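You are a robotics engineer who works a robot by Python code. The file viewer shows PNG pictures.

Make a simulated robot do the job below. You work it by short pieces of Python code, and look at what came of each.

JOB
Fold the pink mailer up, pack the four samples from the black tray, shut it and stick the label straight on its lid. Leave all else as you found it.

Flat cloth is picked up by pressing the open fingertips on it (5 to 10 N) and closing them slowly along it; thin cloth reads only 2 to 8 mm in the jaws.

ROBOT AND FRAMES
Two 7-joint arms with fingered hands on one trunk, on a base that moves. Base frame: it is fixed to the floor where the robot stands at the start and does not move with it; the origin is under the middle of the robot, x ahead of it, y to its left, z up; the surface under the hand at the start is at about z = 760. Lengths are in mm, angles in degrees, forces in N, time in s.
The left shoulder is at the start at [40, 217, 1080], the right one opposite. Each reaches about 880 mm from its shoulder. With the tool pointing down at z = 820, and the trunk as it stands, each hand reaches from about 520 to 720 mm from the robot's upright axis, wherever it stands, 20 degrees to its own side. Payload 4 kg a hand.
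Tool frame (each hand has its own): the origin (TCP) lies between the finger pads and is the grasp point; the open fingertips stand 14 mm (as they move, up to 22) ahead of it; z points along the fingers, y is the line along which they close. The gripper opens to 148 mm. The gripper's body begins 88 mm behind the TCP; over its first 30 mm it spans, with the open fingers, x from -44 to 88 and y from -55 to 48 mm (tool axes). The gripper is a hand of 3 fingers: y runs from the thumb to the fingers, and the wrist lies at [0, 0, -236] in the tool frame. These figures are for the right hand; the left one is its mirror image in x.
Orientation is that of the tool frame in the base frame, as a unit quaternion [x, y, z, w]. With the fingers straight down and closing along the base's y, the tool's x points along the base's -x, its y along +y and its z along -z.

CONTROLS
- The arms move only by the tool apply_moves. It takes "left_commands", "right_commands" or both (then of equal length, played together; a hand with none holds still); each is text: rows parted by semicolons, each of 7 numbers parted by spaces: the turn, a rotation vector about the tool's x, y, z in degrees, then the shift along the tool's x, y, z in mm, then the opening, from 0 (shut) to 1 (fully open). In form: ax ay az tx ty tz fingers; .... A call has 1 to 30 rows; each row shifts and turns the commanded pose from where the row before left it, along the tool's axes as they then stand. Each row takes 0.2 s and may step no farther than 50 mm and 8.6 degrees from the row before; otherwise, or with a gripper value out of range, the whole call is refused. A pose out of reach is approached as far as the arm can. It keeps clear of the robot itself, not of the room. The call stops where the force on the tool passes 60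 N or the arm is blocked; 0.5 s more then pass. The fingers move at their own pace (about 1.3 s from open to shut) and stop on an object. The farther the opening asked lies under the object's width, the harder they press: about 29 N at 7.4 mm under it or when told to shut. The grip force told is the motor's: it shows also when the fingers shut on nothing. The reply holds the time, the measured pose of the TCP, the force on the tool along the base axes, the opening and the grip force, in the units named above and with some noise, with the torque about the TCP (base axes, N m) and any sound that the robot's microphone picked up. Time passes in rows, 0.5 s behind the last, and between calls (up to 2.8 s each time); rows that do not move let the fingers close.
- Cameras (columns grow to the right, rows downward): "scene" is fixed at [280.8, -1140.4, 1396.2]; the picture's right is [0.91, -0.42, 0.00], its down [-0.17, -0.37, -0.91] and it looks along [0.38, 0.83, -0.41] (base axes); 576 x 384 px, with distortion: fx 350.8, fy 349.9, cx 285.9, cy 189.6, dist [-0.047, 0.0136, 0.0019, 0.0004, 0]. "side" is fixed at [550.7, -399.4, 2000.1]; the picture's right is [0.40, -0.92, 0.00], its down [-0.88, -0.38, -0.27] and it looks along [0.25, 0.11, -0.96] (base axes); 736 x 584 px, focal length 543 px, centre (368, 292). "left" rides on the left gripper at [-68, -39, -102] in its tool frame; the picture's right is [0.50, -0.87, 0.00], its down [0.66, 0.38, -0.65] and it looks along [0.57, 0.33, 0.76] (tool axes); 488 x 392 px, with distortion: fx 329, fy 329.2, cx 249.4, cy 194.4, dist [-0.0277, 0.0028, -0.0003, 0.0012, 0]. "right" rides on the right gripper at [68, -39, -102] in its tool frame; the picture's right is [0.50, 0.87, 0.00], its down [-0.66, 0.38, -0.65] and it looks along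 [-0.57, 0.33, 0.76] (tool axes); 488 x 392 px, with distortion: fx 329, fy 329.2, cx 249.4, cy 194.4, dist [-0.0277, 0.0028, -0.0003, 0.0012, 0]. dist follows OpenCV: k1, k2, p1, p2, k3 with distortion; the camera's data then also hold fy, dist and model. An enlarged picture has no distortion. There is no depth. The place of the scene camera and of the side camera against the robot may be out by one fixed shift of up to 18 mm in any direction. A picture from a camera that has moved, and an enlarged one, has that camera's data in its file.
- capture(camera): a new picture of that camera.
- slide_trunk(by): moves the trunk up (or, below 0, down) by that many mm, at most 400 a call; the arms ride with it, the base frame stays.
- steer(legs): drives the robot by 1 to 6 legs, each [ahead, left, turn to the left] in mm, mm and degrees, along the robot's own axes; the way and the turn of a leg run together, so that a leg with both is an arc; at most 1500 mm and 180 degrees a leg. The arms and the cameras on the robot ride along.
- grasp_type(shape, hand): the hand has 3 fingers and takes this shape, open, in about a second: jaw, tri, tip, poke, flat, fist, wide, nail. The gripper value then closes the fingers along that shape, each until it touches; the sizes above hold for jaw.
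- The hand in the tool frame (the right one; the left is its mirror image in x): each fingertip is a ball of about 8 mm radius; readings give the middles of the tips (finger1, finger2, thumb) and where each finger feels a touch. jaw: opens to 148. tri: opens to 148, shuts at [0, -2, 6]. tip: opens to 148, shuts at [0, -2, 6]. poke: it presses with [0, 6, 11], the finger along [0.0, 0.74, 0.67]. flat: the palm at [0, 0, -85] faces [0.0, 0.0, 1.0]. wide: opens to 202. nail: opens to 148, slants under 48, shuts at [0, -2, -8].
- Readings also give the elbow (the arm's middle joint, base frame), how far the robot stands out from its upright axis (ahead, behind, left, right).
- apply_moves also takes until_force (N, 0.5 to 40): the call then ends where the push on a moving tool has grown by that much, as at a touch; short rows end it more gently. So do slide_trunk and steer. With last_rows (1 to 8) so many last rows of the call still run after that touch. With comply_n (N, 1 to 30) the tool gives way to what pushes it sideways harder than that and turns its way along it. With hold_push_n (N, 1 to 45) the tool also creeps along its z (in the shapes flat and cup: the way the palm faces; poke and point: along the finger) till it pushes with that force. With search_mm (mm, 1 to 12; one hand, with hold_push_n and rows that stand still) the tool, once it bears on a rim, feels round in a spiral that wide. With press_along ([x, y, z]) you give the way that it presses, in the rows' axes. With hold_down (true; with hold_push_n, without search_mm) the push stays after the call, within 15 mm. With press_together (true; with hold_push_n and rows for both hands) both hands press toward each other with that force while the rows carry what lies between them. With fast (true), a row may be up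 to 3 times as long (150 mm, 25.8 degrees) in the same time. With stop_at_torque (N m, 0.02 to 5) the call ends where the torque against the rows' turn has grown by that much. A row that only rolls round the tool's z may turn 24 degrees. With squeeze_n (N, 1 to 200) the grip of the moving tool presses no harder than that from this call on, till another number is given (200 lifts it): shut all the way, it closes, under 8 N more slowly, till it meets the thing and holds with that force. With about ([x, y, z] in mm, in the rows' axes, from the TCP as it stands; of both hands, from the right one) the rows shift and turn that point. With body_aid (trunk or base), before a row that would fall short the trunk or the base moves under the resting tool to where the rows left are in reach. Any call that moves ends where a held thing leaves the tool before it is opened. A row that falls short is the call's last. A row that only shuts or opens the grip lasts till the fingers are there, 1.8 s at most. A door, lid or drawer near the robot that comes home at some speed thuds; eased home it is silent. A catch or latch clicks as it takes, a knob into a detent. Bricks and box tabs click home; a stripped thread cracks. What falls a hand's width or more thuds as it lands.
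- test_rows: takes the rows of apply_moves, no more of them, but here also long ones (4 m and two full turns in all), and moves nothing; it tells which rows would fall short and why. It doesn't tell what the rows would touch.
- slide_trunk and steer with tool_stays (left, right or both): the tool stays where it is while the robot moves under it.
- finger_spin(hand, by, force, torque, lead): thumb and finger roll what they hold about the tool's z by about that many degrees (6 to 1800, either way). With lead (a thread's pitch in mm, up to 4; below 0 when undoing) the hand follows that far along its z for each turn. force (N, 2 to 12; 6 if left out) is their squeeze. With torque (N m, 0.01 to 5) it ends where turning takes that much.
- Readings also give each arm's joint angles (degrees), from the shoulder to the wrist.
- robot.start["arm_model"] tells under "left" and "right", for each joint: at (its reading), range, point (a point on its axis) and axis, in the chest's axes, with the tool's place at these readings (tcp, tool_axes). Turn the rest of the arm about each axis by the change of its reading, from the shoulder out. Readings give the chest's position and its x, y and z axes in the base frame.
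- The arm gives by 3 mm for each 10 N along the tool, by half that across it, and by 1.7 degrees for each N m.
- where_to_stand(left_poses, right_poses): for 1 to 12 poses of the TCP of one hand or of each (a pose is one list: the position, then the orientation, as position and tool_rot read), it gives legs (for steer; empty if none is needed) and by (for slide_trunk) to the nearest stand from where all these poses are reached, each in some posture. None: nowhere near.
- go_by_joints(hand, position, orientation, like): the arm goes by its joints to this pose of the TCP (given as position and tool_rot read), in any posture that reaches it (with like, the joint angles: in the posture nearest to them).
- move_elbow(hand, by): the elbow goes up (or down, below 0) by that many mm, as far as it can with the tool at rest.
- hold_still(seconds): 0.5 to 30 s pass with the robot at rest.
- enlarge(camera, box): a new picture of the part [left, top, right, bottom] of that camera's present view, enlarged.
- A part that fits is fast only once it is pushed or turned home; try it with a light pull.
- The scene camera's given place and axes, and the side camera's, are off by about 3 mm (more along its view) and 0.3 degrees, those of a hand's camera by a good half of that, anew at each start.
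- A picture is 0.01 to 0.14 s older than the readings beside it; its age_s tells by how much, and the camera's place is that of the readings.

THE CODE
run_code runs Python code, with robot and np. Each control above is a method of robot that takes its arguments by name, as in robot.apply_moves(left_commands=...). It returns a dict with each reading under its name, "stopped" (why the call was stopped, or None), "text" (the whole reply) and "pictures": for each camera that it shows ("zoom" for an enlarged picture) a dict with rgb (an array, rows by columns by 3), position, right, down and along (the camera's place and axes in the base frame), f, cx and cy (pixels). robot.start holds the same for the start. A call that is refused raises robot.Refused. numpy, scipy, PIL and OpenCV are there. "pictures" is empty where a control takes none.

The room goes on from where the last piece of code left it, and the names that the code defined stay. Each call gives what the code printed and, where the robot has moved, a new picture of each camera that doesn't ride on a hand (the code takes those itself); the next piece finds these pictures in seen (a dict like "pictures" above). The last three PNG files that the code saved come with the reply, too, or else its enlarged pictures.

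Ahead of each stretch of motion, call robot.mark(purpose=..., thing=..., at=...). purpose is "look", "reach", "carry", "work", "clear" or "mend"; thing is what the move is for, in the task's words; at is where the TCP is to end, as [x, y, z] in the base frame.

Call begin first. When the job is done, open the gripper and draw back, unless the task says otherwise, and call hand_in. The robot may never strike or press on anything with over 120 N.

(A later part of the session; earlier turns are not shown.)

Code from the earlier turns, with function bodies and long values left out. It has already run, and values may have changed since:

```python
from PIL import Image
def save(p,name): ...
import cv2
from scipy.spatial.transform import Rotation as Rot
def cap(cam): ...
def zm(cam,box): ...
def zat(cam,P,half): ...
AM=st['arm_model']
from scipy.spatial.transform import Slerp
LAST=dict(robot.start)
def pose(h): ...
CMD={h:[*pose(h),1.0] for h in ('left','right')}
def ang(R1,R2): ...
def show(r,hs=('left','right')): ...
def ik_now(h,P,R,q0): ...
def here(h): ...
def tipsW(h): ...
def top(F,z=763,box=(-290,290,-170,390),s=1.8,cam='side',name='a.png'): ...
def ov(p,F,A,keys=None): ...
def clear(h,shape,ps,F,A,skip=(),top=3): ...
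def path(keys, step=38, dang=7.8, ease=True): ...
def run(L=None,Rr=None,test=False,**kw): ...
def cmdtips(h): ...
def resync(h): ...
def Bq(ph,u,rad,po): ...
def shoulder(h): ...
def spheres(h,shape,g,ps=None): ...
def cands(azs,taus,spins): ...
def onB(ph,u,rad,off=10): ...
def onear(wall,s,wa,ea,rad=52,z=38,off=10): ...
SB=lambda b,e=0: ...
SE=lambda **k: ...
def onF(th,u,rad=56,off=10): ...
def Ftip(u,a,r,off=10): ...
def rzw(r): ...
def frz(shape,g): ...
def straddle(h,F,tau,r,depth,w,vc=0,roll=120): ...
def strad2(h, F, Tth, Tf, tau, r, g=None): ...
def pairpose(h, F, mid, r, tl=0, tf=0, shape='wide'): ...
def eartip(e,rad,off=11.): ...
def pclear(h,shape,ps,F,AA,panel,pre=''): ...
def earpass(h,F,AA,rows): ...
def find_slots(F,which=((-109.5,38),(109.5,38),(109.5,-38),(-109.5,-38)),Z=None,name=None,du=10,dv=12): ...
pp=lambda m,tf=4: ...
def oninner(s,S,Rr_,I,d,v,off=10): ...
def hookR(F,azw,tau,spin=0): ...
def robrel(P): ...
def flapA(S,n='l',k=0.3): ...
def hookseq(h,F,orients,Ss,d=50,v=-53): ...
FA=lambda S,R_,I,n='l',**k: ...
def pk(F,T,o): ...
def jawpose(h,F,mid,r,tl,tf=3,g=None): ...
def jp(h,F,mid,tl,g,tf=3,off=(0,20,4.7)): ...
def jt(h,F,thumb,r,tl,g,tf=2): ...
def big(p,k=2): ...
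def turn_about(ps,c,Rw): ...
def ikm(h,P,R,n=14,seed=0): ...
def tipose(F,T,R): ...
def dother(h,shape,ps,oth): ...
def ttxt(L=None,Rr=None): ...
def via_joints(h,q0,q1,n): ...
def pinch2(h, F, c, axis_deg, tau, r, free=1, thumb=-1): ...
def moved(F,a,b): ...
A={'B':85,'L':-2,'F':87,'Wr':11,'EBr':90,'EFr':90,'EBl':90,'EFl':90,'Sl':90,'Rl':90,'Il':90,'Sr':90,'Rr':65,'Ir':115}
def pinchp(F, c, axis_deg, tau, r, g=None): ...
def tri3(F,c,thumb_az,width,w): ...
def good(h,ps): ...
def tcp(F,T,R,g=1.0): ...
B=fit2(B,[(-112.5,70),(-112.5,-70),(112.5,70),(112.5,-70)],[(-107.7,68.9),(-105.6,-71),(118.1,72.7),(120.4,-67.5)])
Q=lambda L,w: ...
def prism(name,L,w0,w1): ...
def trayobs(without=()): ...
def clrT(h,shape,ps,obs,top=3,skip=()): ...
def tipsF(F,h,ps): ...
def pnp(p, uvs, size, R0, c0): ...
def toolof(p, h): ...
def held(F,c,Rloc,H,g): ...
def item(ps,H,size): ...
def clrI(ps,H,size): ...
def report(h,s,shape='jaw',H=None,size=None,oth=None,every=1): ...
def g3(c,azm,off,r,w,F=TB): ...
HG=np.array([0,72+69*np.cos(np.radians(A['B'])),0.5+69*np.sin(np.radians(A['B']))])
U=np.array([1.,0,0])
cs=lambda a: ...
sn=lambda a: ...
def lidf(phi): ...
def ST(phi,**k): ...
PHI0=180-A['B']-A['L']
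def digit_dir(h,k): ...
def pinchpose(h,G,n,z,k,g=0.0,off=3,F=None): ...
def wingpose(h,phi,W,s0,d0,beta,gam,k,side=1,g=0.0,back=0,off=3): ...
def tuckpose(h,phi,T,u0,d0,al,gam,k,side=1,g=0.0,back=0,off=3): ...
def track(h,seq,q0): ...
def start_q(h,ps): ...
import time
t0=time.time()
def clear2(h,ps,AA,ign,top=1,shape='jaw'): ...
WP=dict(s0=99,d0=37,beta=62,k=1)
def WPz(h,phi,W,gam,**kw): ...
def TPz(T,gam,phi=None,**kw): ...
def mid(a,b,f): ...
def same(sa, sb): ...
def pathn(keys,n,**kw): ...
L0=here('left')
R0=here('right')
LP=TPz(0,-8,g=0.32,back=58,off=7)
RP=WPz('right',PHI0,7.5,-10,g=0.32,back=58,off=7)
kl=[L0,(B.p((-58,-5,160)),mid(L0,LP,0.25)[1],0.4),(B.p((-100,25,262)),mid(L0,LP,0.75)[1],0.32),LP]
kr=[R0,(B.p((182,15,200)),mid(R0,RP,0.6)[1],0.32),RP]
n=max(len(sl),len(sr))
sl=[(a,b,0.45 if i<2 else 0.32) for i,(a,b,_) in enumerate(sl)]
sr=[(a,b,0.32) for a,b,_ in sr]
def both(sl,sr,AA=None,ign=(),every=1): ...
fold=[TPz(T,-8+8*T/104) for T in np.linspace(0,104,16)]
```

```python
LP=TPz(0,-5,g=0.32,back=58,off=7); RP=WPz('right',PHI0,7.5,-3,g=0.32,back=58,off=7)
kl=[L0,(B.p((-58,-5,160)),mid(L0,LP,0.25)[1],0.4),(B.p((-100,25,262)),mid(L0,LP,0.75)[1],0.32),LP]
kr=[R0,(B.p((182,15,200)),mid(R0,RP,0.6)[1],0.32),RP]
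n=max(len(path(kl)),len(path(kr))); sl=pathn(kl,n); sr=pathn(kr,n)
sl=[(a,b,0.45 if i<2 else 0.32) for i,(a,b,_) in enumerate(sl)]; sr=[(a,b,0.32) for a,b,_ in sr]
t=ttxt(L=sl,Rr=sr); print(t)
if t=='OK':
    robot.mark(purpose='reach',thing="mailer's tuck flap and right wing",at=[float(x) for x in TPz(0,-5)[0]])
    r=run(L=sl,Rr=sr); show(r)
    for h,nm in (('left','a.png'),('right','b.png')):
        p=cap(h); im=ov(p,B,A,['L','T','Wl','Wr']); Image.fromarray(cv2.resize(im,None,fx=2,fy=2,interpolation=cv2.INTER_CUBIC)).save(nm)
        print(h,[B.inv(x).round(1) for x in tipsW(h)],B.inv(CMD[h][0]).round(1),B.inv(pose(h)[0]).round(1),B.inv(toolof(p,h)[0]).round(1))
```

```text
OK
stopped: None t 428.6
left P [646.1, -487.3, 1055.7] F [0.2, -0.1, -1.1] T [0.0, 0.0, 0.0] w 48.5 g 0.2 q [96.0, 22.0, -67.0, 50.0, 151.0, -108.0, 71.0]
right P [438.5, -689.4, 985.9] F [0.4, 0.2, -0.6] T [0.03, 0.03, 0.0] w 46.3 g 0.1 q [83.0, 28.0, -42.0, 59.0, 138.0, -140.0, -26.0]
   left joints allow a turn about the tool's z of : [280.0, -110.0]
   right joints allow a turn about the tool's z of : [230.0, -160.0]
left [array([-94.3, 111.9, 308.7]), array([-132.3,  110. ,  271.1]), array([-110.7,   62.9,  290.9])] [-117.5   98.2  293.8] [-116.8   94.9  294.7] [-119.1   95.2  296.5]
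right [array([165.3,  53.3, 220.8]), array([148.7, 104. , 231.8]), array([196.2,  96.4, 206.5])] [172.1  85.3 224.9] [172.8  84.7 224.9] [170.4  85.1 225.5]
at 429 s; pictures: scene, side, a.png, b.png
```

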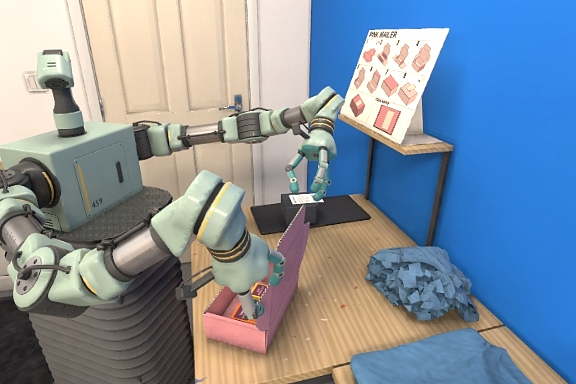

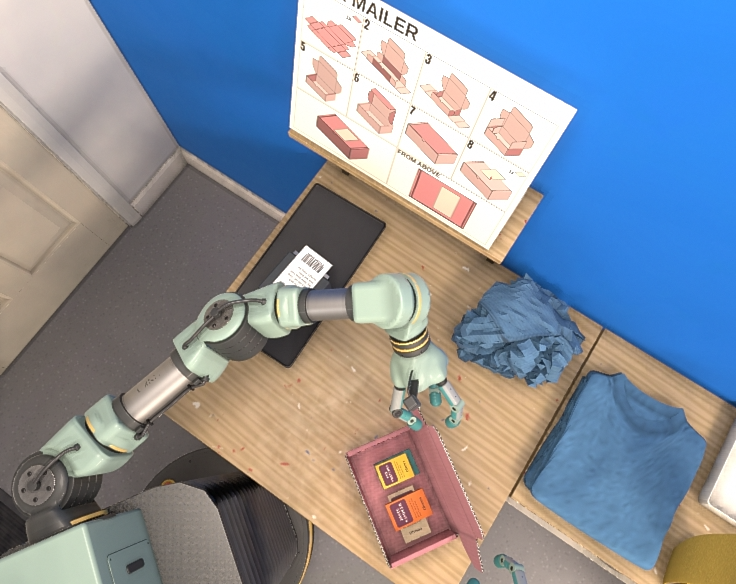

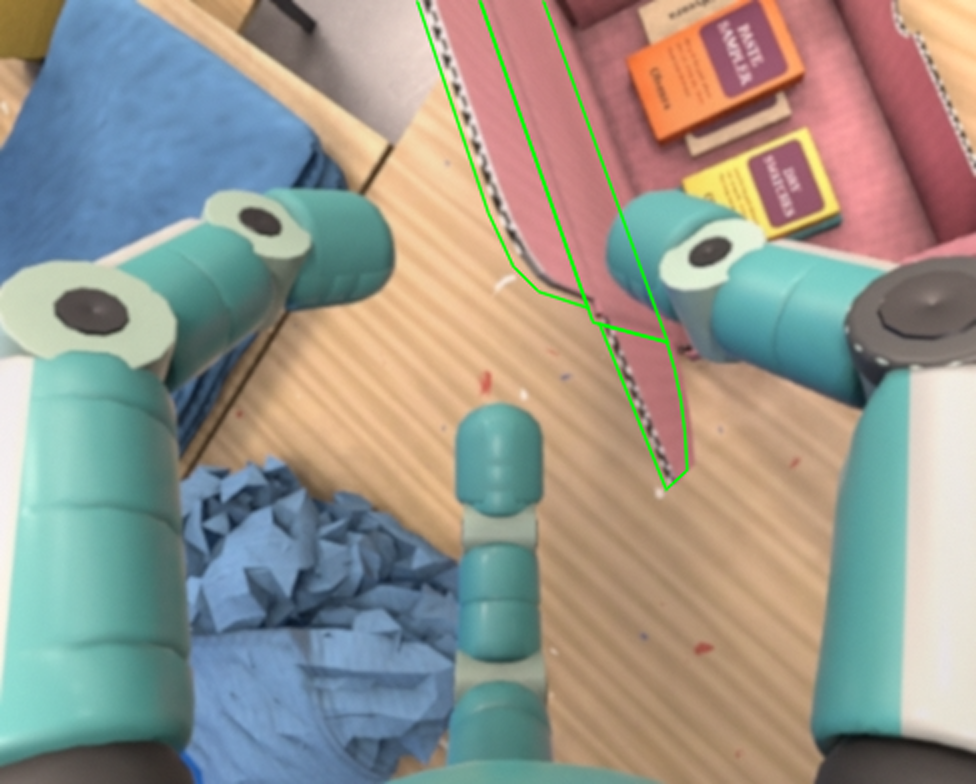

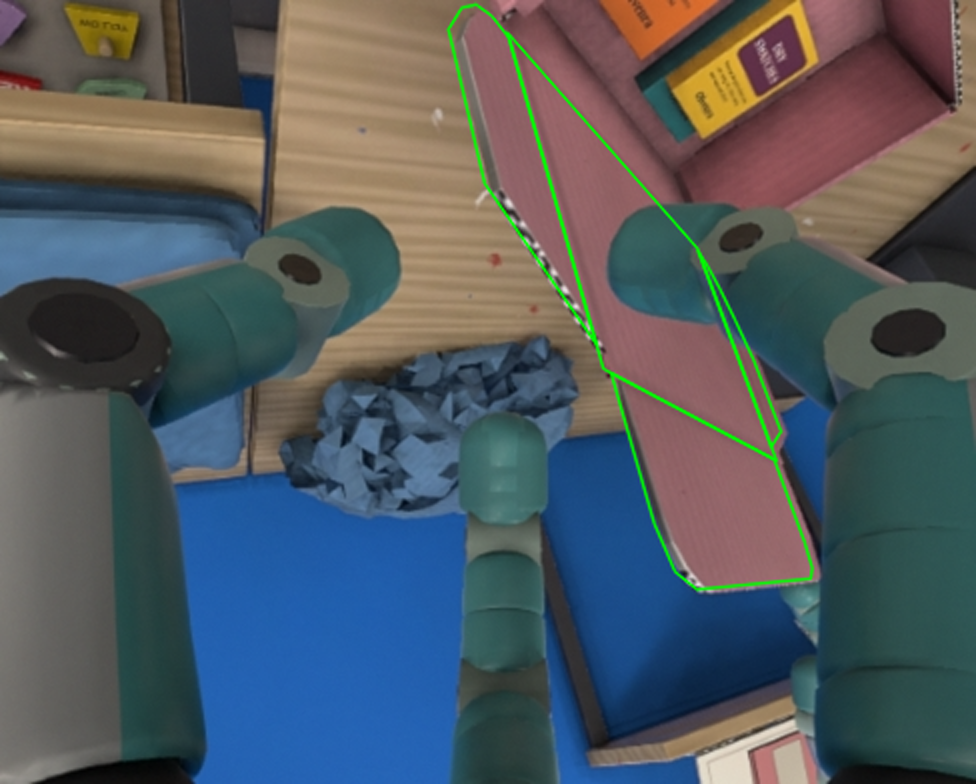

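```python
sl=[TPz(0,-5,g=0.32,back=b,off=7) for b in (32,10,0)]+[TPz(0,-5,g=0.12,off=4),TPz(0,-5,g=0,off=3)]+[TPz(0,-5,g=0,off=3)]*3
sr=[WPz('right',PHI0,7.5,-3,g=0.32,back=b,off=7) for b in (32,10,0)]+[WPz('right',PHI0,7.5,-3,g=0.12,off=4),WPz('right',PHI0,7.5,-3,g=0,off=3)]+[WPz('right',PHI0,7.5,-3,g=0,off=3)]*3
r=run(L=sl,Rr=sr,squeeze_n=22); show(r)
for h in ('left','right'): print(h,LAST[h+'_fingertips'],[B.inv(x).round(1) for x in tipsW(h)],B.inv(CMD[h][0]).round(1),B.inv(pose(h)[0]).round(1))
def looks(AA,keys=('L','T','Wl','Wr','F','Rl','Rr'),half=(105,110),c=(0,30,130)):
    Z=zat('side',B.p(c),half[0]); Image.fromarray(ov(Z,B,AA,keys)).save('a.png')
    Z2=zat('scene',B.p(c),half[1]); Image.fromarray(cv2.resize(ov(Z2,B,AA,keys),None,fx=1.5,fy=1.5,interpolation=cv2.INTER_CUBIC)).save('b.png'); return Z,Z2
def hands(AA=None,keys=('L','T','Wl','Wr','F','Rl','Rr'),name='c.png'):
    ps=[cap(h) for h in ('left','right')]; im=np.hstack([ov(p,B,AA,keys) if AA else p['rgb'] for p in ps]); Image.fromarray(cv2.resize(im,None,fx=1.5,fy=1.5,interpolation=cv2.INTER_CUBIC)).save(name); return ps
looks(A); hands(A)
```

```text
stopped: None t 430.9
left P [616.9, -516.4, 1015.7] F [0.7, -0.2, 0.6] T [-0.03, 0.0, 0.01] w 2.2 g 4.1 q [91.0, 21.0, -67.0, 56.0, 144.0, -98.0, 70.0]
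right P [455.7, -667.0, 935.3] F [1.0, 0.9, 0.3] T [0.02, 0.0, 0.02] w 1.6 g 21.8 q [75.0, 27.0, -40.0, 65.0, 130.0, -134.0, -28.0]
   left_mean force : [-0.08, 0.18, -0.04]
   left_touch : [[-7.7, -1.7, 5.9], [7.9, -2.3, 5.3], [-0.3, -4.6, 7.7]]
   right_mean force : [-0.01, -0.19, 0.28]
   right_touch : [[4.7, 1.6, 6.5], [-1.7, 1.6, 5.1], [2.5, -4.7, 4.9]]
   left joints allow a turn about the tool's z of : [280.0, -110.0]
   right joints allow a turn about the tool's z of : [240.0, -160.0]
left [[-7.9, 5.4, 7.0], [7.8, 5.3, 6.9], [-0.1, -11.1, 6.4]] [array([-65.3,  99.9, 255.3]), array([-76.4,  98.9, 244.1]), array([-70.4,  83. , 250.6])] [-76.4  95.5 252.8] [-75.6  93.9 254.7]
right [[8.4, 5.2, 7.6], [-5.7, 2.8, 5.9], [-0.5, -8.5, 6.1]] [array([139.4,  72.2, 168.1]), array([137.9,  86.2, 171.3]), array([148.9,  85.4, 165.4])] [144.9  83.3 173.6] [144.7  81.6 174.3]
at 431 s; pictures: scene, side, a.png, b.png, c.png
```

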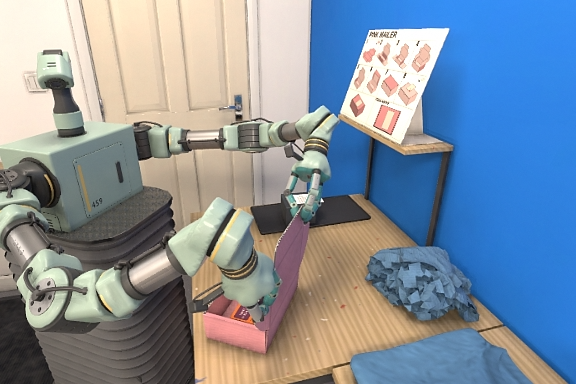

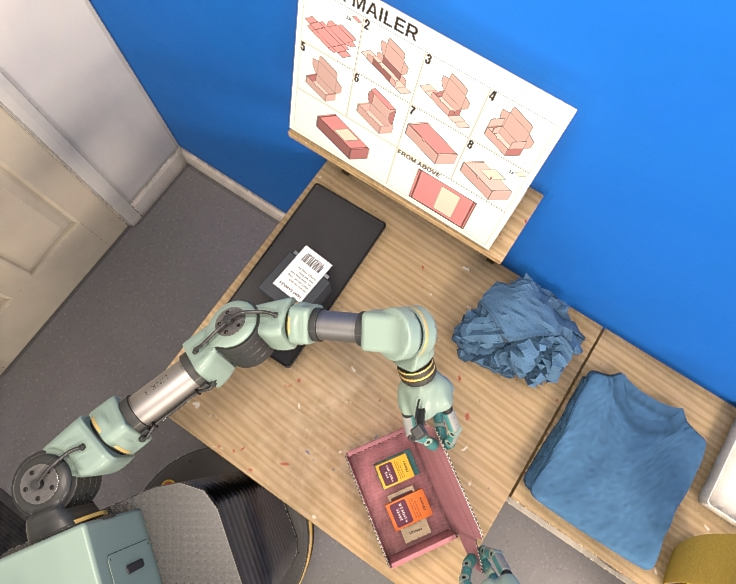

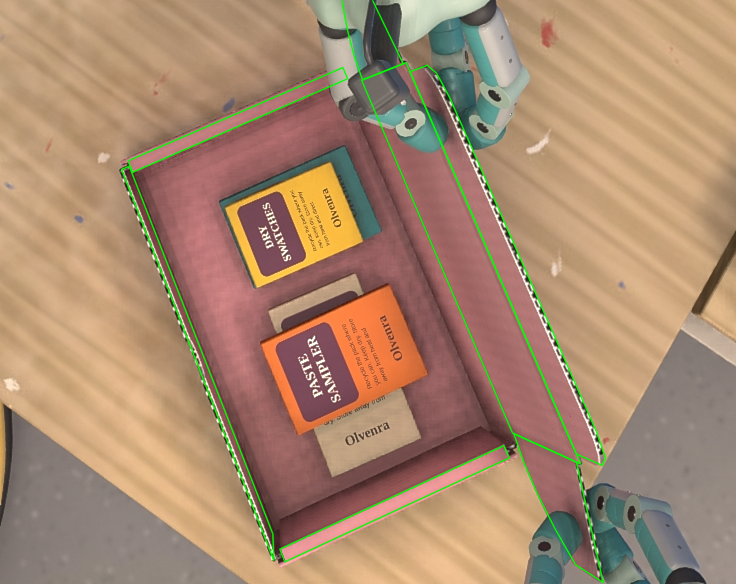

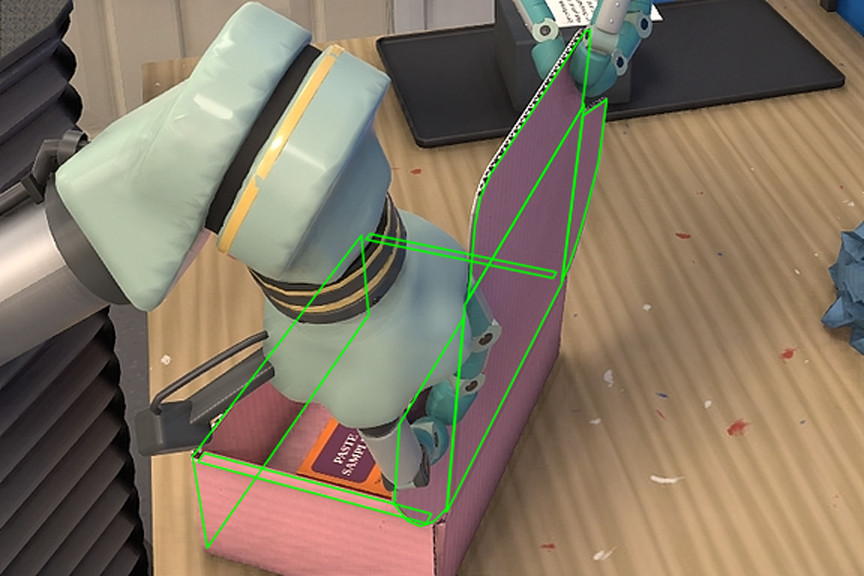

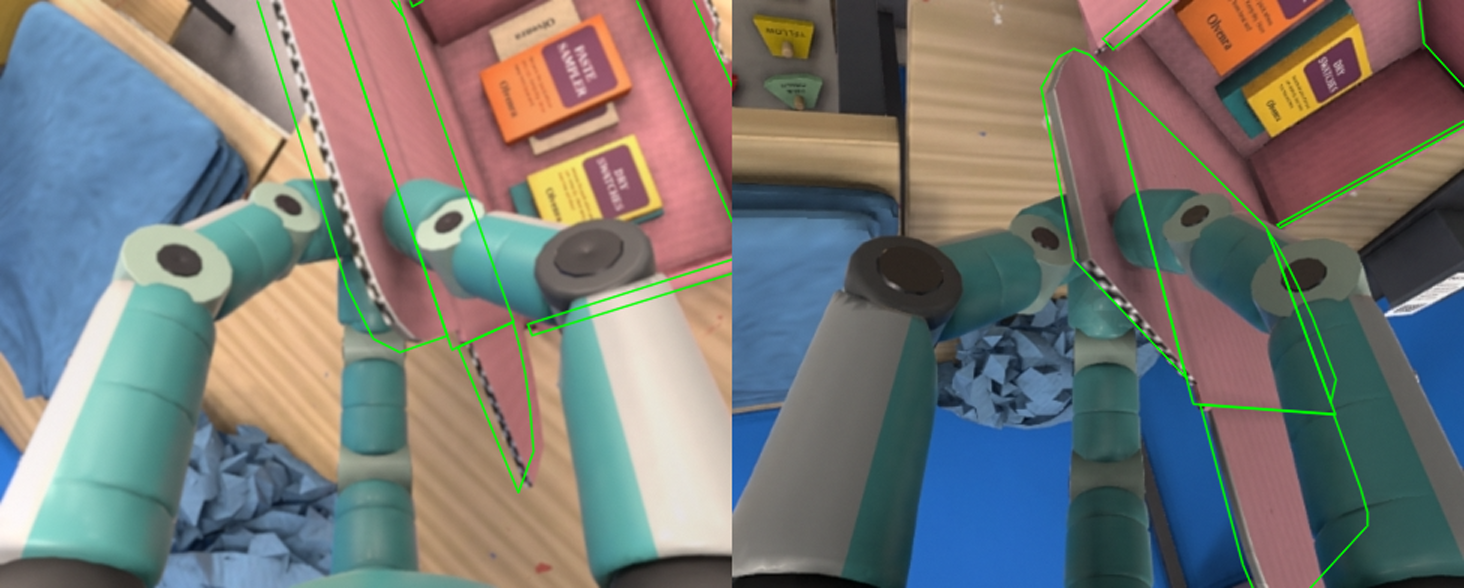

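```python
def dn(ps,z): return (ps[0]+[0,0,-z],ps[1],ps[2])
s=[here('left')]*2+[dn(TPz(T,-5+5*T/104),0.8) for T in (3,9,16,23,30,37,44,51)]
robot.mark(purpose='work',thing="mailer's tuck flap",at=[float(x) for x in TPz(104,0)[0]])
r=run(L=s); show(r); print('F in B',[(B.M.T@np.array(r[h+'_ft_force'])).round(1) for h in ('left','right')])
looks(ST(PHI0,T=51)); hands(ST(PHI0,T=51))
```

```text
stopped: None t 433.7
left P [587.7, -490.3, 1010.3] F [-2.1, -0.8, 11.4] T [0.07, 0.08, -0.04] w 4.0 g 21.9 q [73.0, 38.0, -58.0, 108.0, 87.0, -61.0, 63.0]
right P [456.4, -665.5, 935.0] F [2.1, 2.9, 0.3] T [0.0, -0.05, 0.07] w 2.4 g 21.8 q [75.0, 26.0, -39.0, 65.0, 130.0, -134.0, -28.0]
   left_touch : [None, [2.5, 2.9, 4.0], [1.5, -3.6, 5.2]]
   right_touch : [[4.1, 1.3, 6.7], None, [1.1, -3.4, 5.0]]
   left joints allow a turn about the tool's z of : [230.0, -110.0]
F in B [array([ 2. , -1. , 11.4]), array([-3.5, -0.5,  0.3])]
at 434 s; pictures: scene, side, a.png, b.png, c.png
```

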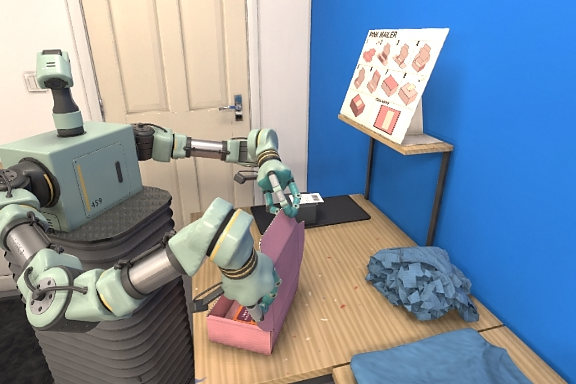

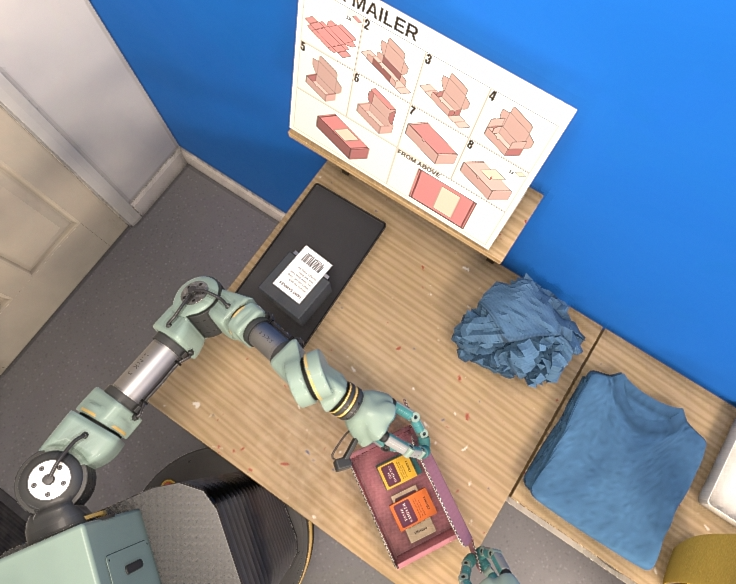

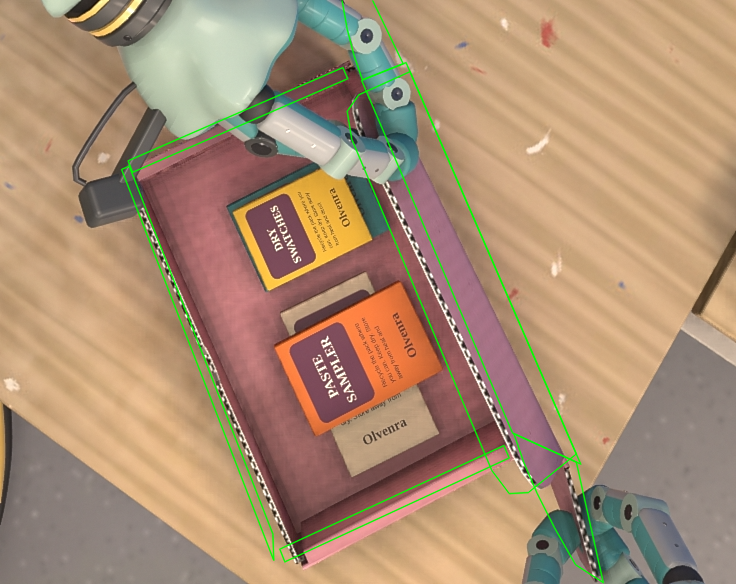

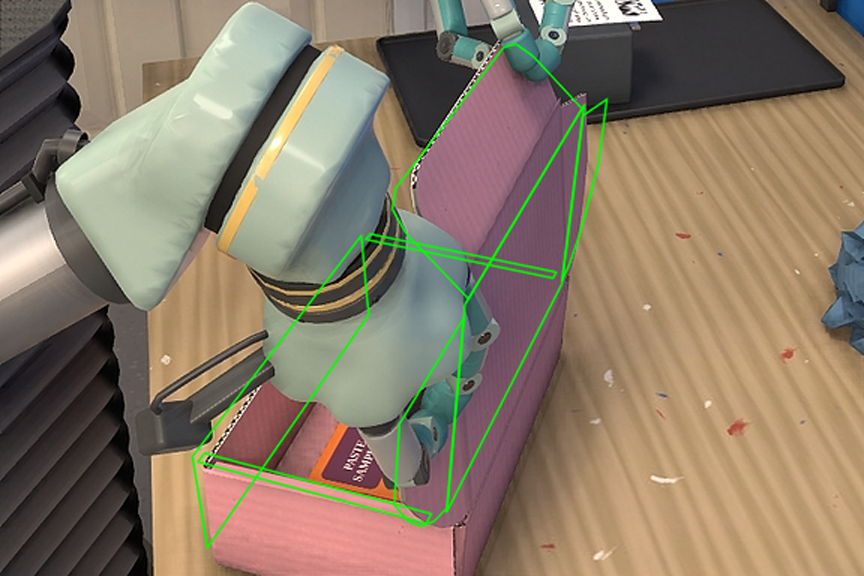

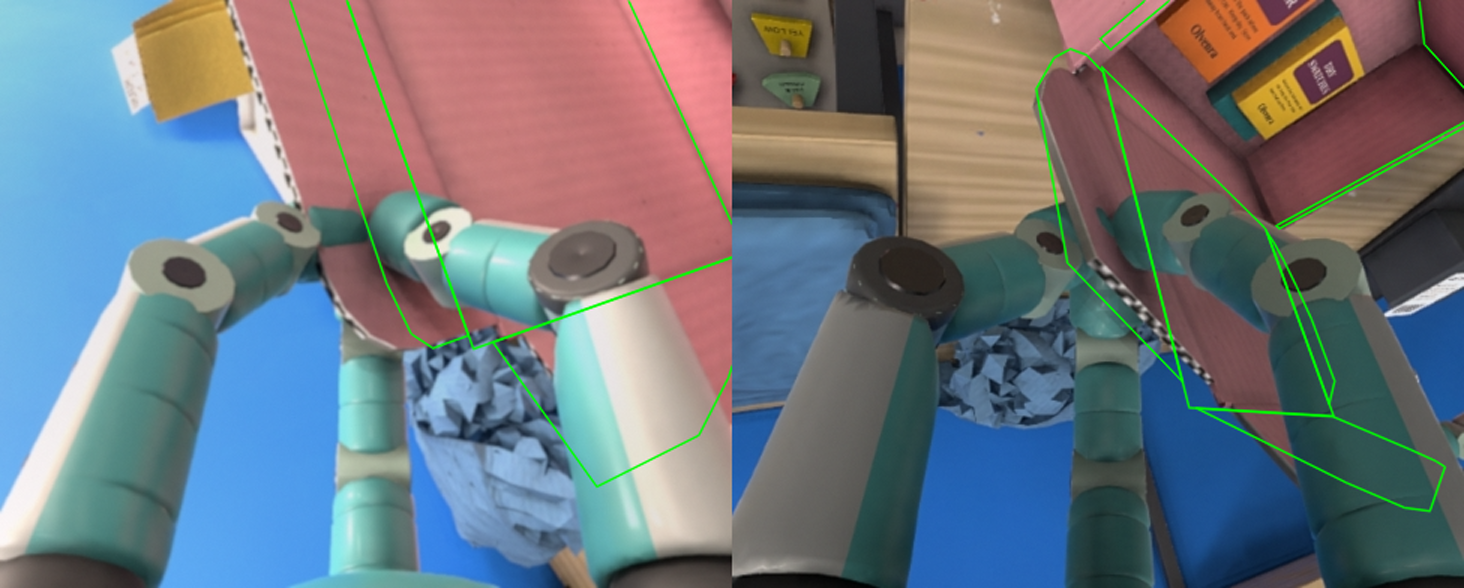

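```python
for h in ('left','right'): print(h,LAST[h+'_fingertips'],[B.inv(x).round(1) for x in tipsW(h)],B.inv(CMD[h][0]).round(1),B.inv(pose(h)[0]).round(1))
Z=top(B,z=761+70,box=(-150,150,-100,110),s=3.2,name='a.png')
Z2=zat('scene',B.p((0,60,200)),62); Image.fromarray(big(Z2,1.8)).save('b.png')
p=cap('left'); Z3=zm('left',[150,90,350,250]); save(Z3,'c.png')
```

```text
left [[-4.2, 7.4, 5.5], [6.1, 4.1, 5.0], [-0.1, -7.0, 4.2]] [array([-67.6,  60.5, 254.4]), array([-75. ,  63.4, 247. ]), array([-70.9,  52.3, 242.3])] [-76.3  59.1 240.9] [-74.2  54.8 249.3]
right [[8.2, 4.9, 6.1], [-4.8, 1.4, 5.0], [0.0, -6.7, 5.3]] [array([138.7,  71.9, 169. ]), array([138.2,  85.3, 171.1]), array([146.3,  83.7, 166.5])] [144.9  83.3 173.6] [143.1  81.1 174. ]
at 434 s; pictures: a.png, b.png, c.png
```

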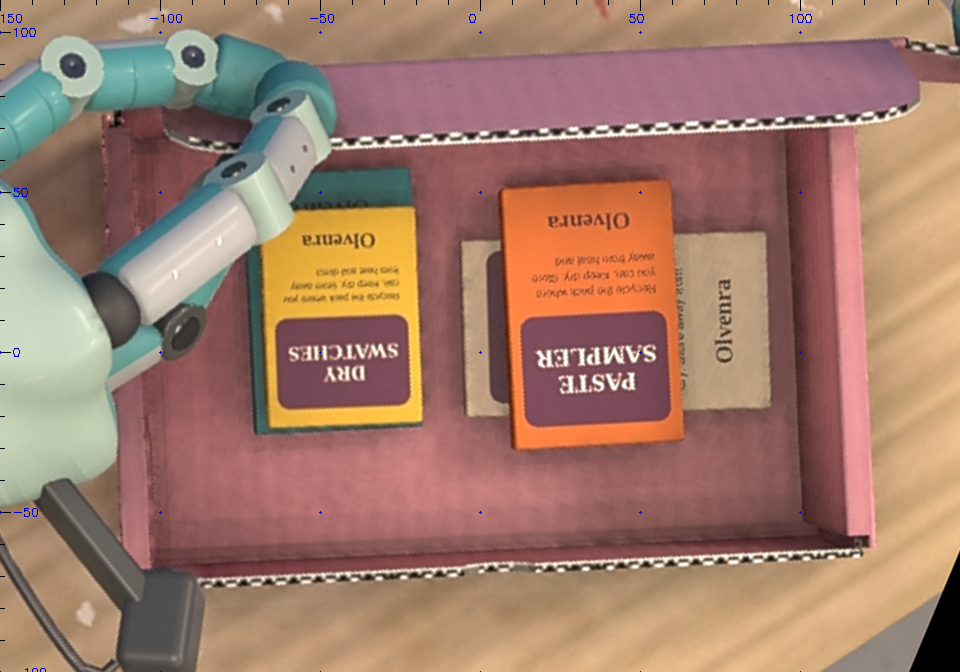

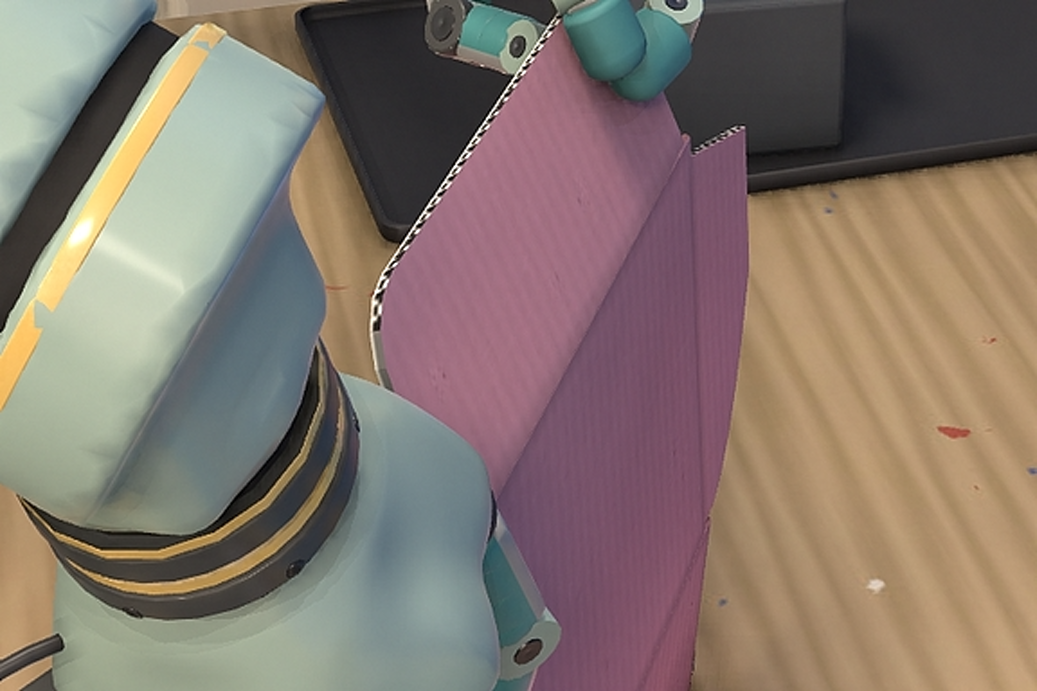

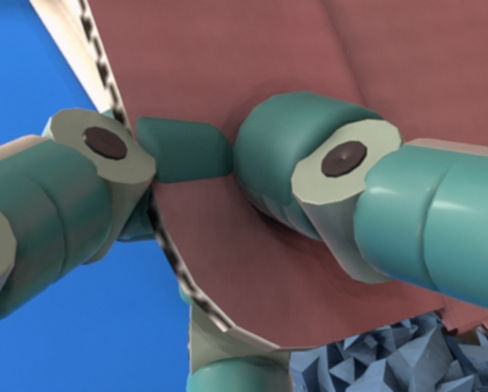

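```python
print(B.inv(toolof(cap('left'),'left')[0]).round(1))
def TP2(T,To,dv=0):
    a=TPz(T,-5+5*T/104); b=TPz(To,-5+5*To/104); G=a[0]+a[1]@np.array([0,-3,6.]); return (G-b[1]@np.array([0,-3,6.])+B.d((0,dv,-0.8)),b[1],0.0)
s=[TP2(T,To,dv) for T,To,dv in ((57,54,-1),(64,58,-2),(71,63,-3),(78,69,-3),(85,76,-3),(92,83,-3),(99,90,-3),(105,97,-3),(108,101,-3))]
r=run(L=s); show(r); print('F in B',[(B.M.T@np.array(r[h+'_ft_force'])).round(1) for h in ('left','right')])
for h in ('left','right'): print(h,LAST[h+'_fingertips'],[B.inv(x).round(1) for x in tipsW(h)],B.inv(CMD[h][0]).round(1),B.inv(pose(h)[0]).round(1))
Z,Z2=looks(ST(PHI0,T=105)); hands(ST(PHI0,T=105))
```

```text
[-74.9  54.  249.4]
stopped: None t 436.1
left P [573.8, -478.0, 970.4] F [-3.4, -1.5, 5.4] T [-0.04, -0.04, -0.02] w 3.1 g 22.4 q [41.0, 37.0, -47.0, 116.0, 28.0, -24.0, 35.0]
right P [456.3, -665.8, 935.4] F [1.6, 2.3, -0.5] T [0.05, -0.03, 0.02] w 2.4 g 21.9 q [75.0, 26.0, -39.0, 64.0, 130.0, -134.0, -28.0]
   left_touch : [None, [2.8, 2.0, 5.0], [0.1, -3.0, 5.1]]
   right_touch : [[3.5, 1.9, 6.4], None, [0.7, -4.0, 5.2]]
   left joints allow a turn about the tool's z of : [340.0, -180.0]
F in B [array([ 3.4, -1.4,  5.4]), array([-2.8, -0.4, -0.5])]
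left [[-5.3, 6.2, 5.4], [5.0, 4.9, 4.9], [-0.1, -7.0, 4.2]] [array([-66. ,  35.6, 215.6]), array([-73.5,  42.7, 215. ]), array([-70.4,  39.9, 202.8])] [-76.2  42.5 201.7] [-73.5  36.3 209.4]
right [[8.2, 4.9, 6.1], [-4.8, 1.4, 5.0], [0.0, -6.7, 5.3]] [array([139. ,  72.1, 169.5]), array([138.5,  85.4, 171.5]), array([146.6,  83.8, 166.9])] [144.9  83.3 173.6] [143.4  81.3 174.4]
code28:5: RuntimeWarning: invalid value encountered in cast
  uv=project(p,[F.p(x) for x in poly]); cv2.polylines(im,[(uv*16).astype(np.int32)],False,col,1,cv2.LINE_AA,4)
at 436 s; pictures: scene, side, a.png, b.png, c.png
```

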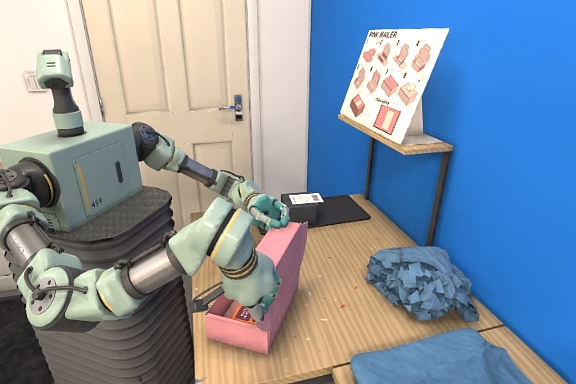

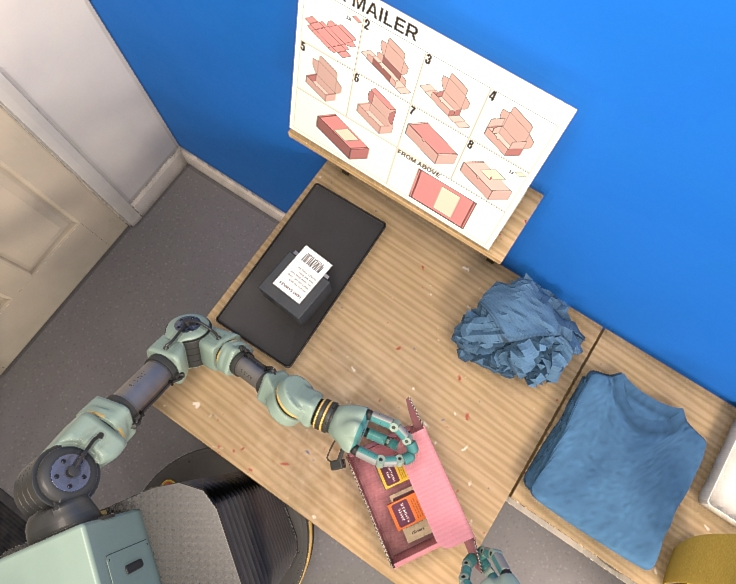

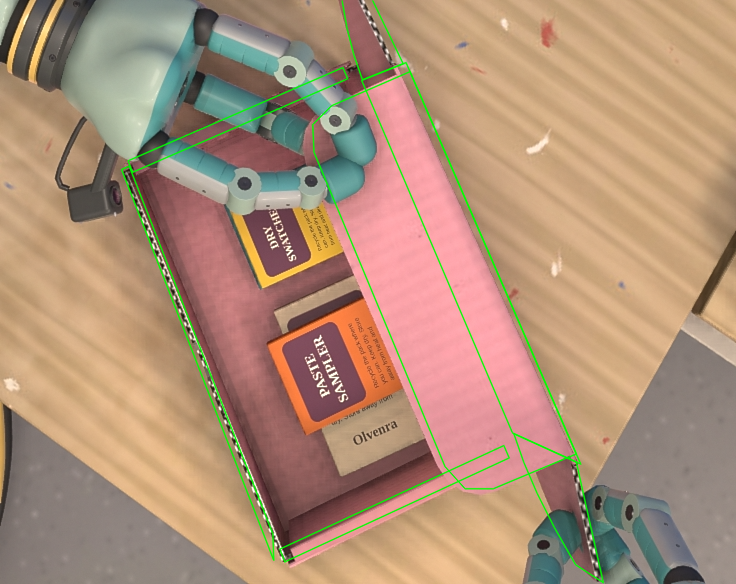

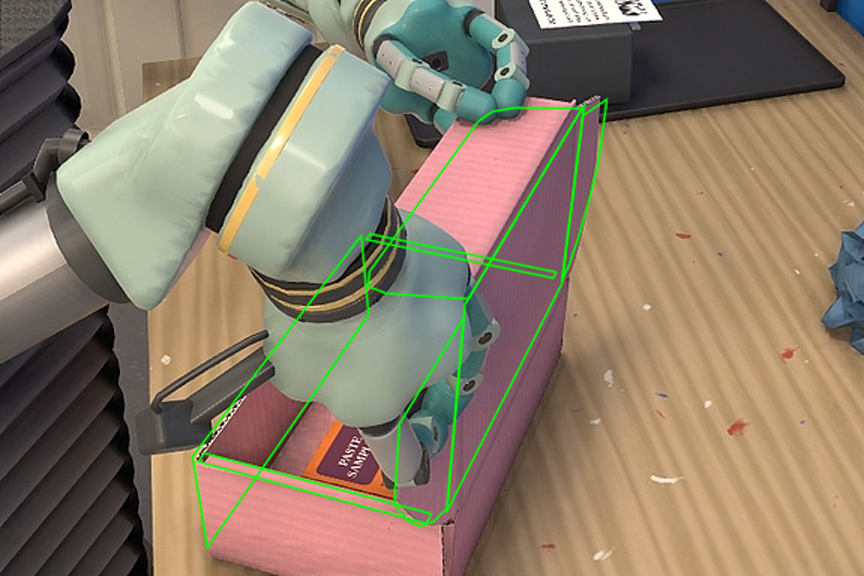

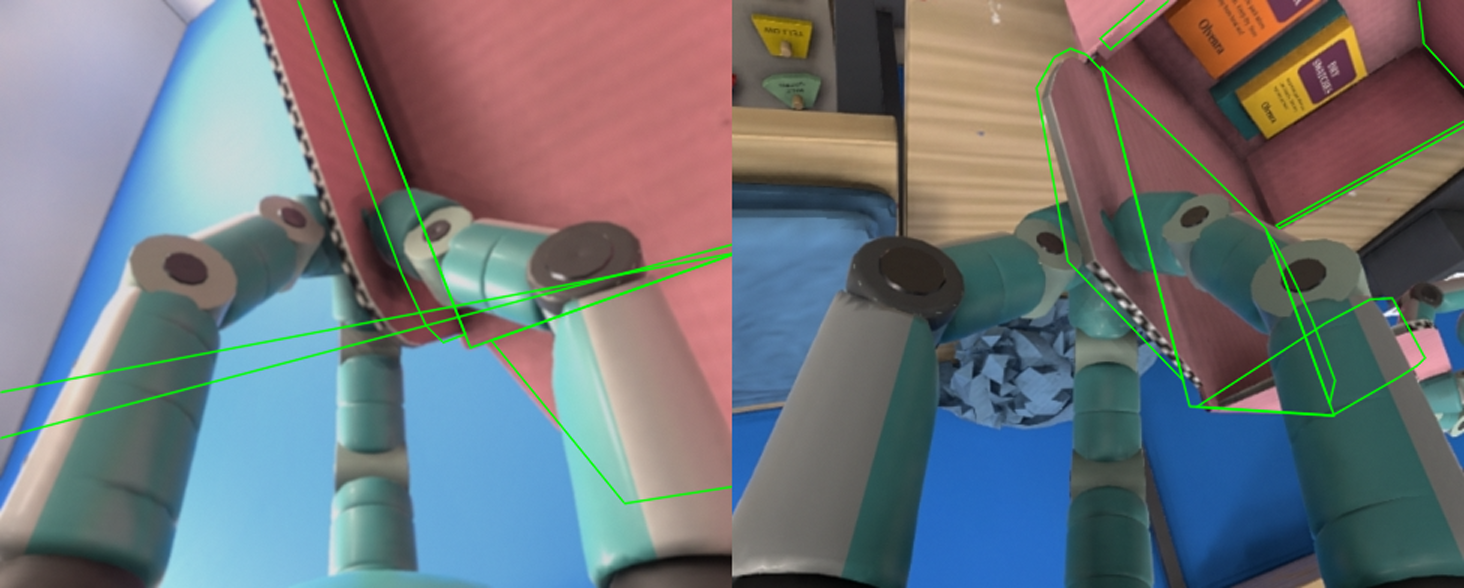

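```python
CMD['left'][0]=pose('left')[0]+[0,0,-0.8]; CMD['left'][1]=pose('left')[1]
C0=B.p((0,82.5,209)); ax=B.d((1,0,0)); L0=here('left')
def rotw(axis,deg): return Rot.from_rotvec(np.array(axis)/np.linalg.norm(axis)*np.radians(deg)).as_matrix()
def arcT(dT,back=0,g=0.0,off=0):
    ps=turn_about(L0,C0,rotw(ax,dT)); return (ps[0]+ps[1]@np.array([0,off,-back]),ps[1],g)
print(B.inv(arcT(9)[0]))
LP=WPz('left',PHI0-1,0,-3,g=0.32,back=58,off=7)
s=[arcT(5),arcT(9),arcT(9,0,0.32),arcT(3,0,0.32)]
k0=arcT(3,0,0.32); k1=arcT(-22,12,0.32); k2=arcT(-40,42,0.32)
kl=[k0,k1,k2,(B.p((-150,45,262)),mid(k2,LP,0.35)[1],0.32),(B.p((-182,75,245)),mid(k2,LP,0.75)[1],0.32),LP]
s+=path(kl,dang=8.2)
AA=[ST(93,T=t) for t in [98,102,102,96,88,80,72,64,56,52]]
both(s,None,AA); print(ttxt(L=s))
```

```text
[-73.49081063  36.88875994 201.37090322]
0 [-73.  36. 205.] [ 39  35 -46 114  23 -18  31] 0 [(-7.0, 'f10.0', 'T')] | [145.  83. 174.] [  76   26  -39   62  130 -135  -29] 0 [(-9.3, 'f10.0', 'Wr')] 191.0
1 [-73.  37. 201.] [ 37  34 -46 112  19 -13  27] 0 [(-6.9, 'f10.0', 'T')] | [145.  83. 174.] [  76   26  -39   62  130 -135  -29] 0 [(-9.3, 'f10.0', 'Wr')] 190.7
2 [-73.  37. 201.] [ 37  34 -46 112  19 -13  27] 0 [(3.5, 'f10.0', 'T')] | [145.  83. 174.] [  76   26  -39   62  130 -135  -29] 0 [(-9.3, 'f10.0', 'Wr')] 183.8
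3 [-73.  36. 206.] [ 40  36 -47 115  25 -21  33] 0 [(3.3, 'f10.0', 'T')] | [145.  83. 174.] [  76   26  -39   62  130 -135  -29] 0 [(-9.3, 'f10.0', 'Wr')] 184.3
4 [-75.  36. 211.] [ 44  37 -48 118  33 -30  39] 0 [(1.9, 'f10.0', 'T')] | [145.  83. 174.] [  76   26  -39   62  130 -135  -29] 0 [(-9.3, 'f10.0', 'Wr')] 185.5
5 [-77.  34. 218.] [ 48  39 -49 120  42 -38  46] 0 [(2.2, 'f10.0', 'T')] | [145.  83. 174.] [  76   26  -39   62  130 -135  -29] 0 [(-9.3, 'f10.0', 'Wr')] 188.8
6 [-81.  32. 226.] [ 54  40 -51 121  52 -45  52] 0 [(4.0, 'f10.0', 'T')] | [145.  83. 174.] [  76   26  -39   62  130 -135  -29] 0 [(-9.3, 'f10.0', 'Wr')] 193.2
7 [-88.  28. 238.] [ 60  42 -52 121  63 -51  57] 0 [(6.3, 'f20.0', 'T')] | [145.  83. 174.] [  76   26  -39   62  130 -135  -29] 0 [(-9.3, 'f10.0', 'Wr')] 201.3
8 [-99.  23. 251.] [ 66  44 -54 119  75 -56  60] 0 [(11.2, 'f20.0', 'T')] | [145.  83. 174.] [  76   26  -39   62  130 -135  -29] 0 [(-9.3, 'f10.0', 'Wr')] 214.3
9 [-108.   23.  256.] [ 71  46 -56 116  86 -56  54] 0 [(17.6, 'f20.0', 'T')] | [145.  83. 174.] [  76   26  -39   62  130 -135  -29] 0 [(-9.3, 'f10.0', 'Wr')] 223.5
10 [-119.   26.  259.] [ 73  47 -58 111  98 -56  37] 0 [(24.8, 'f10.0', 'T')] | [145.  83. 174.] [  76   26  -39   62  130 -135  -29] 0 [(-9.3, 'f10.0', 'Wr')] 233.1
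11 [-132.   32.  261.] [ 75  47 -58 105 109 -60  22] 0 [(27.4, 'f10.0', 'T')] | [145.  83. 174.] [  76   26  -39   62  130 -135  -29] 0 [(-9.3, 'f10.0', 'Wr')] 243.4
12 [-143.   40.  262.] [ 77  46 -58  99 119 -67  10] 0 [(30.2, 'f10.0', 'T')] | [145.  83. 174.] [  76   26  -39   62  130 -135  -29] 0 [(-9.3, 'f10.0', 'Wr')] 253.0
13 [-152.   47.  262.] [ 79  44 -58  92 126 -75   1] 0 [(34.0, 'f10.0', 'T')] | [145.  83. 174.] [  76   26  -39   62  130 -135  -29] 0 [(-9.3, 'f10.0', 'Wr')] 260.5
14 [-161.   54.  260.] [ 81  42 -58  86 132 -82  -7] 0 [(38.8, 'f10.0', 'T')] | [145.  83. 174.] [  76   26  -39   62  130 -135  -29] 0 [(-9.3, 'f10.0', 'Wr')] 267.7
15 [-169.   62.  257.] [ 83  39 -59  79 136 -90 -14] 0 [(44.9, 'f10.0', 'T')] | [145.  83. 174.] [  76   26  -39   62  130 -135  -29] 0 [(-9.3, 'f10.0', 'Wr')] 275.1
16 [-176.   69.  252.] [ 85  36 -59  72 139 -98 -20] 0 [(44.3, 'th0.0', 'Wl')] | [145.  83. 174.] [  76   26  -39   62  130 -135  -29] 0 [(-9.3, 'f10.0', 'Wr')] 281.3
17 [-181.   74.  247.] [  87   34  -60   67  141 -105  -26] 0 [(44.0, 'th0.0', 'Wl')] | [145.  83. 174.] [  76   26  -39   62  130 -135  -29] 0 [(-9.3, 'f10.0', 'Wr')] 281.9
18 [-182.   76.  242.] [  89   31  -62   62  143 -111  -31] 0 [(43.2, 'th0.0', 'Wl')] | [145.  83. 174.] [  76   26  -39   62  130 -135  -29] 0 [(-9.3, 'f10.0', 'Wr')] 279.7
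19 [-180.   82.  236.] [  90   27  -63   57  143 -116  -36] 0 [(39.6, 'th0.0', 'Wl')] | [145.  83. 174.] [  76   26  -39   62  130 -135  -29] 0 [(-9.3, 'f10.0', 'Wr')] 273.8
20 [-175.   88.  228.] [  91   24  -63   52  142 -120  -42] 0 [(35.4, 'th0.0', 'Wl')] | [145.  83. 174.] [  76   26  -39   62  130 -135  -29] 0 [(-9.3, 'f10.0', 'Wr')] 265.6
21 [-172.   91.  224.] [  92   22  -64   50  141 -122  -45] 0 [(33.7, 'th0.0', 'Wl')] | [145.  83. 174.] [  76   26  -39   62  130 -135  -29] 0 [(-9.3, 'f10.0', 'Wr')] 260.8
OK
at 436 s; pictures: scene, side
```

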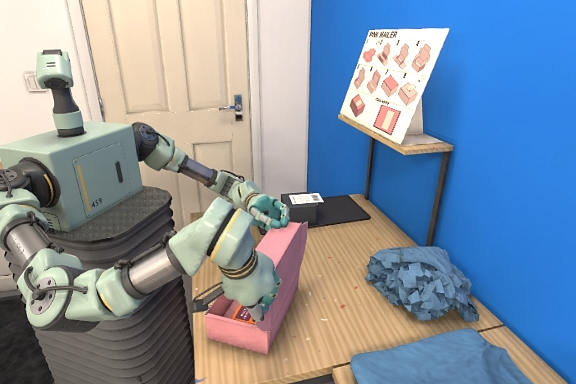

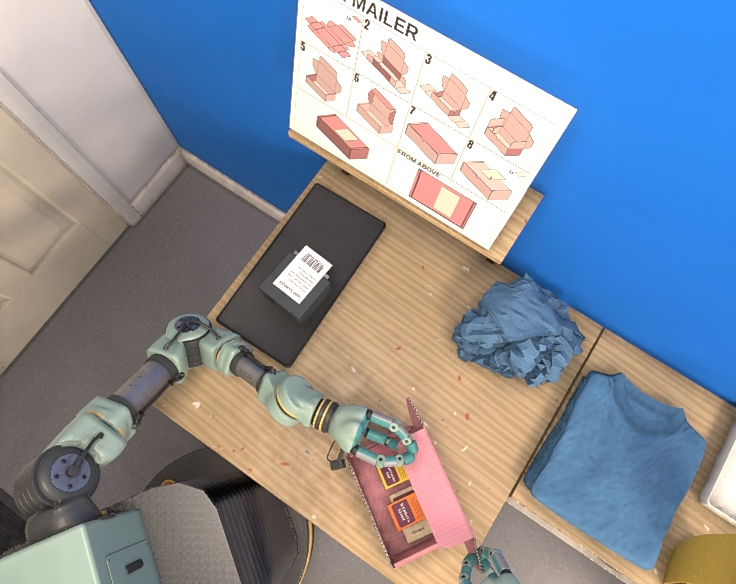

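```python
print(resync('left') if False else (cmdtips('left')-tipsW('left')).mean(0).round(1))
r=run(L=s[:2]+[s[1]]); print(r['stopped'],(B.M.T@np.array(r['left_ft_force'])).round(1),B.inv(pose('left')[0]).round(1))
if not r['stopped']:
    robot.mark(purpose='reach',thing="mailer's left wing",at=[float(x) for x in WPz('left',PHI0,0,-3)[0]])
    r=run(L=s[2:]); show(r); print('F in B',[(B.M.T@np.array(r[h+'_ft_force'])).round(1) for h in ('left','right')])
for h in ('left','right'): print(h,LAST[h+'_fingertips'],B.inv(CMD[h][0]).round(1),B.inv(pose(h)[0]).round(1),ang(CMD[h][1],pose(h)[1]))
Z,Z2=looks(ST(PHI0,T=50)); PH=hands(ST(PHI0,T=50))
```

```text
[ 2.7 -0.3 -5.8]
None [ 1.8 -0.8  5.8] [-74.9  38.7 200.3]
stopped: None t 444.2
left P [685.0, -443.5, 980.0] F [-0.8, 0.7, 0.4] T [0.0, -0.02, 0.0] w 47.2 g 0.1 q [91.0, 22.0, -63.0, 50.0, 140.0, -123.0, -44.0]
right P [454.8, -667.5, 935.0] F [0.1, -0.4, 0.5] T [0.0, 0.05, 0.07] w 2.4 g 22.0 q [76.0, 27.0, -40.0, 65.0, 130.0, -134.0, -28.0]
   right_touch : [[4.3, 1.6, 6.0], None, None]
   left joints allow a turn about the tool's z of : [150.0, -230.0]
F in B [array([ 0. , -1.1,  0.4]), array([0.2, 0.3, 0.5])]
left [[-27.7, 16.1, 6.1], [28.0, 15.9, 5.8], [-0.7, -32.2, 5.9]] [-172.2   91.4  224.4] [-175.3   92.7  219. ] 0.41239805722650896
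right [[7.9, 4.7, 5.7], [-5.5, 1.1, 4.6], [0.0, -6.7, 5.3]] [144.9  83.3 173.6] [145.7  81.3 174. ] 0.08659233059871757
at 444 s; pictures: scene, side, a.png, b.png, c.png
```

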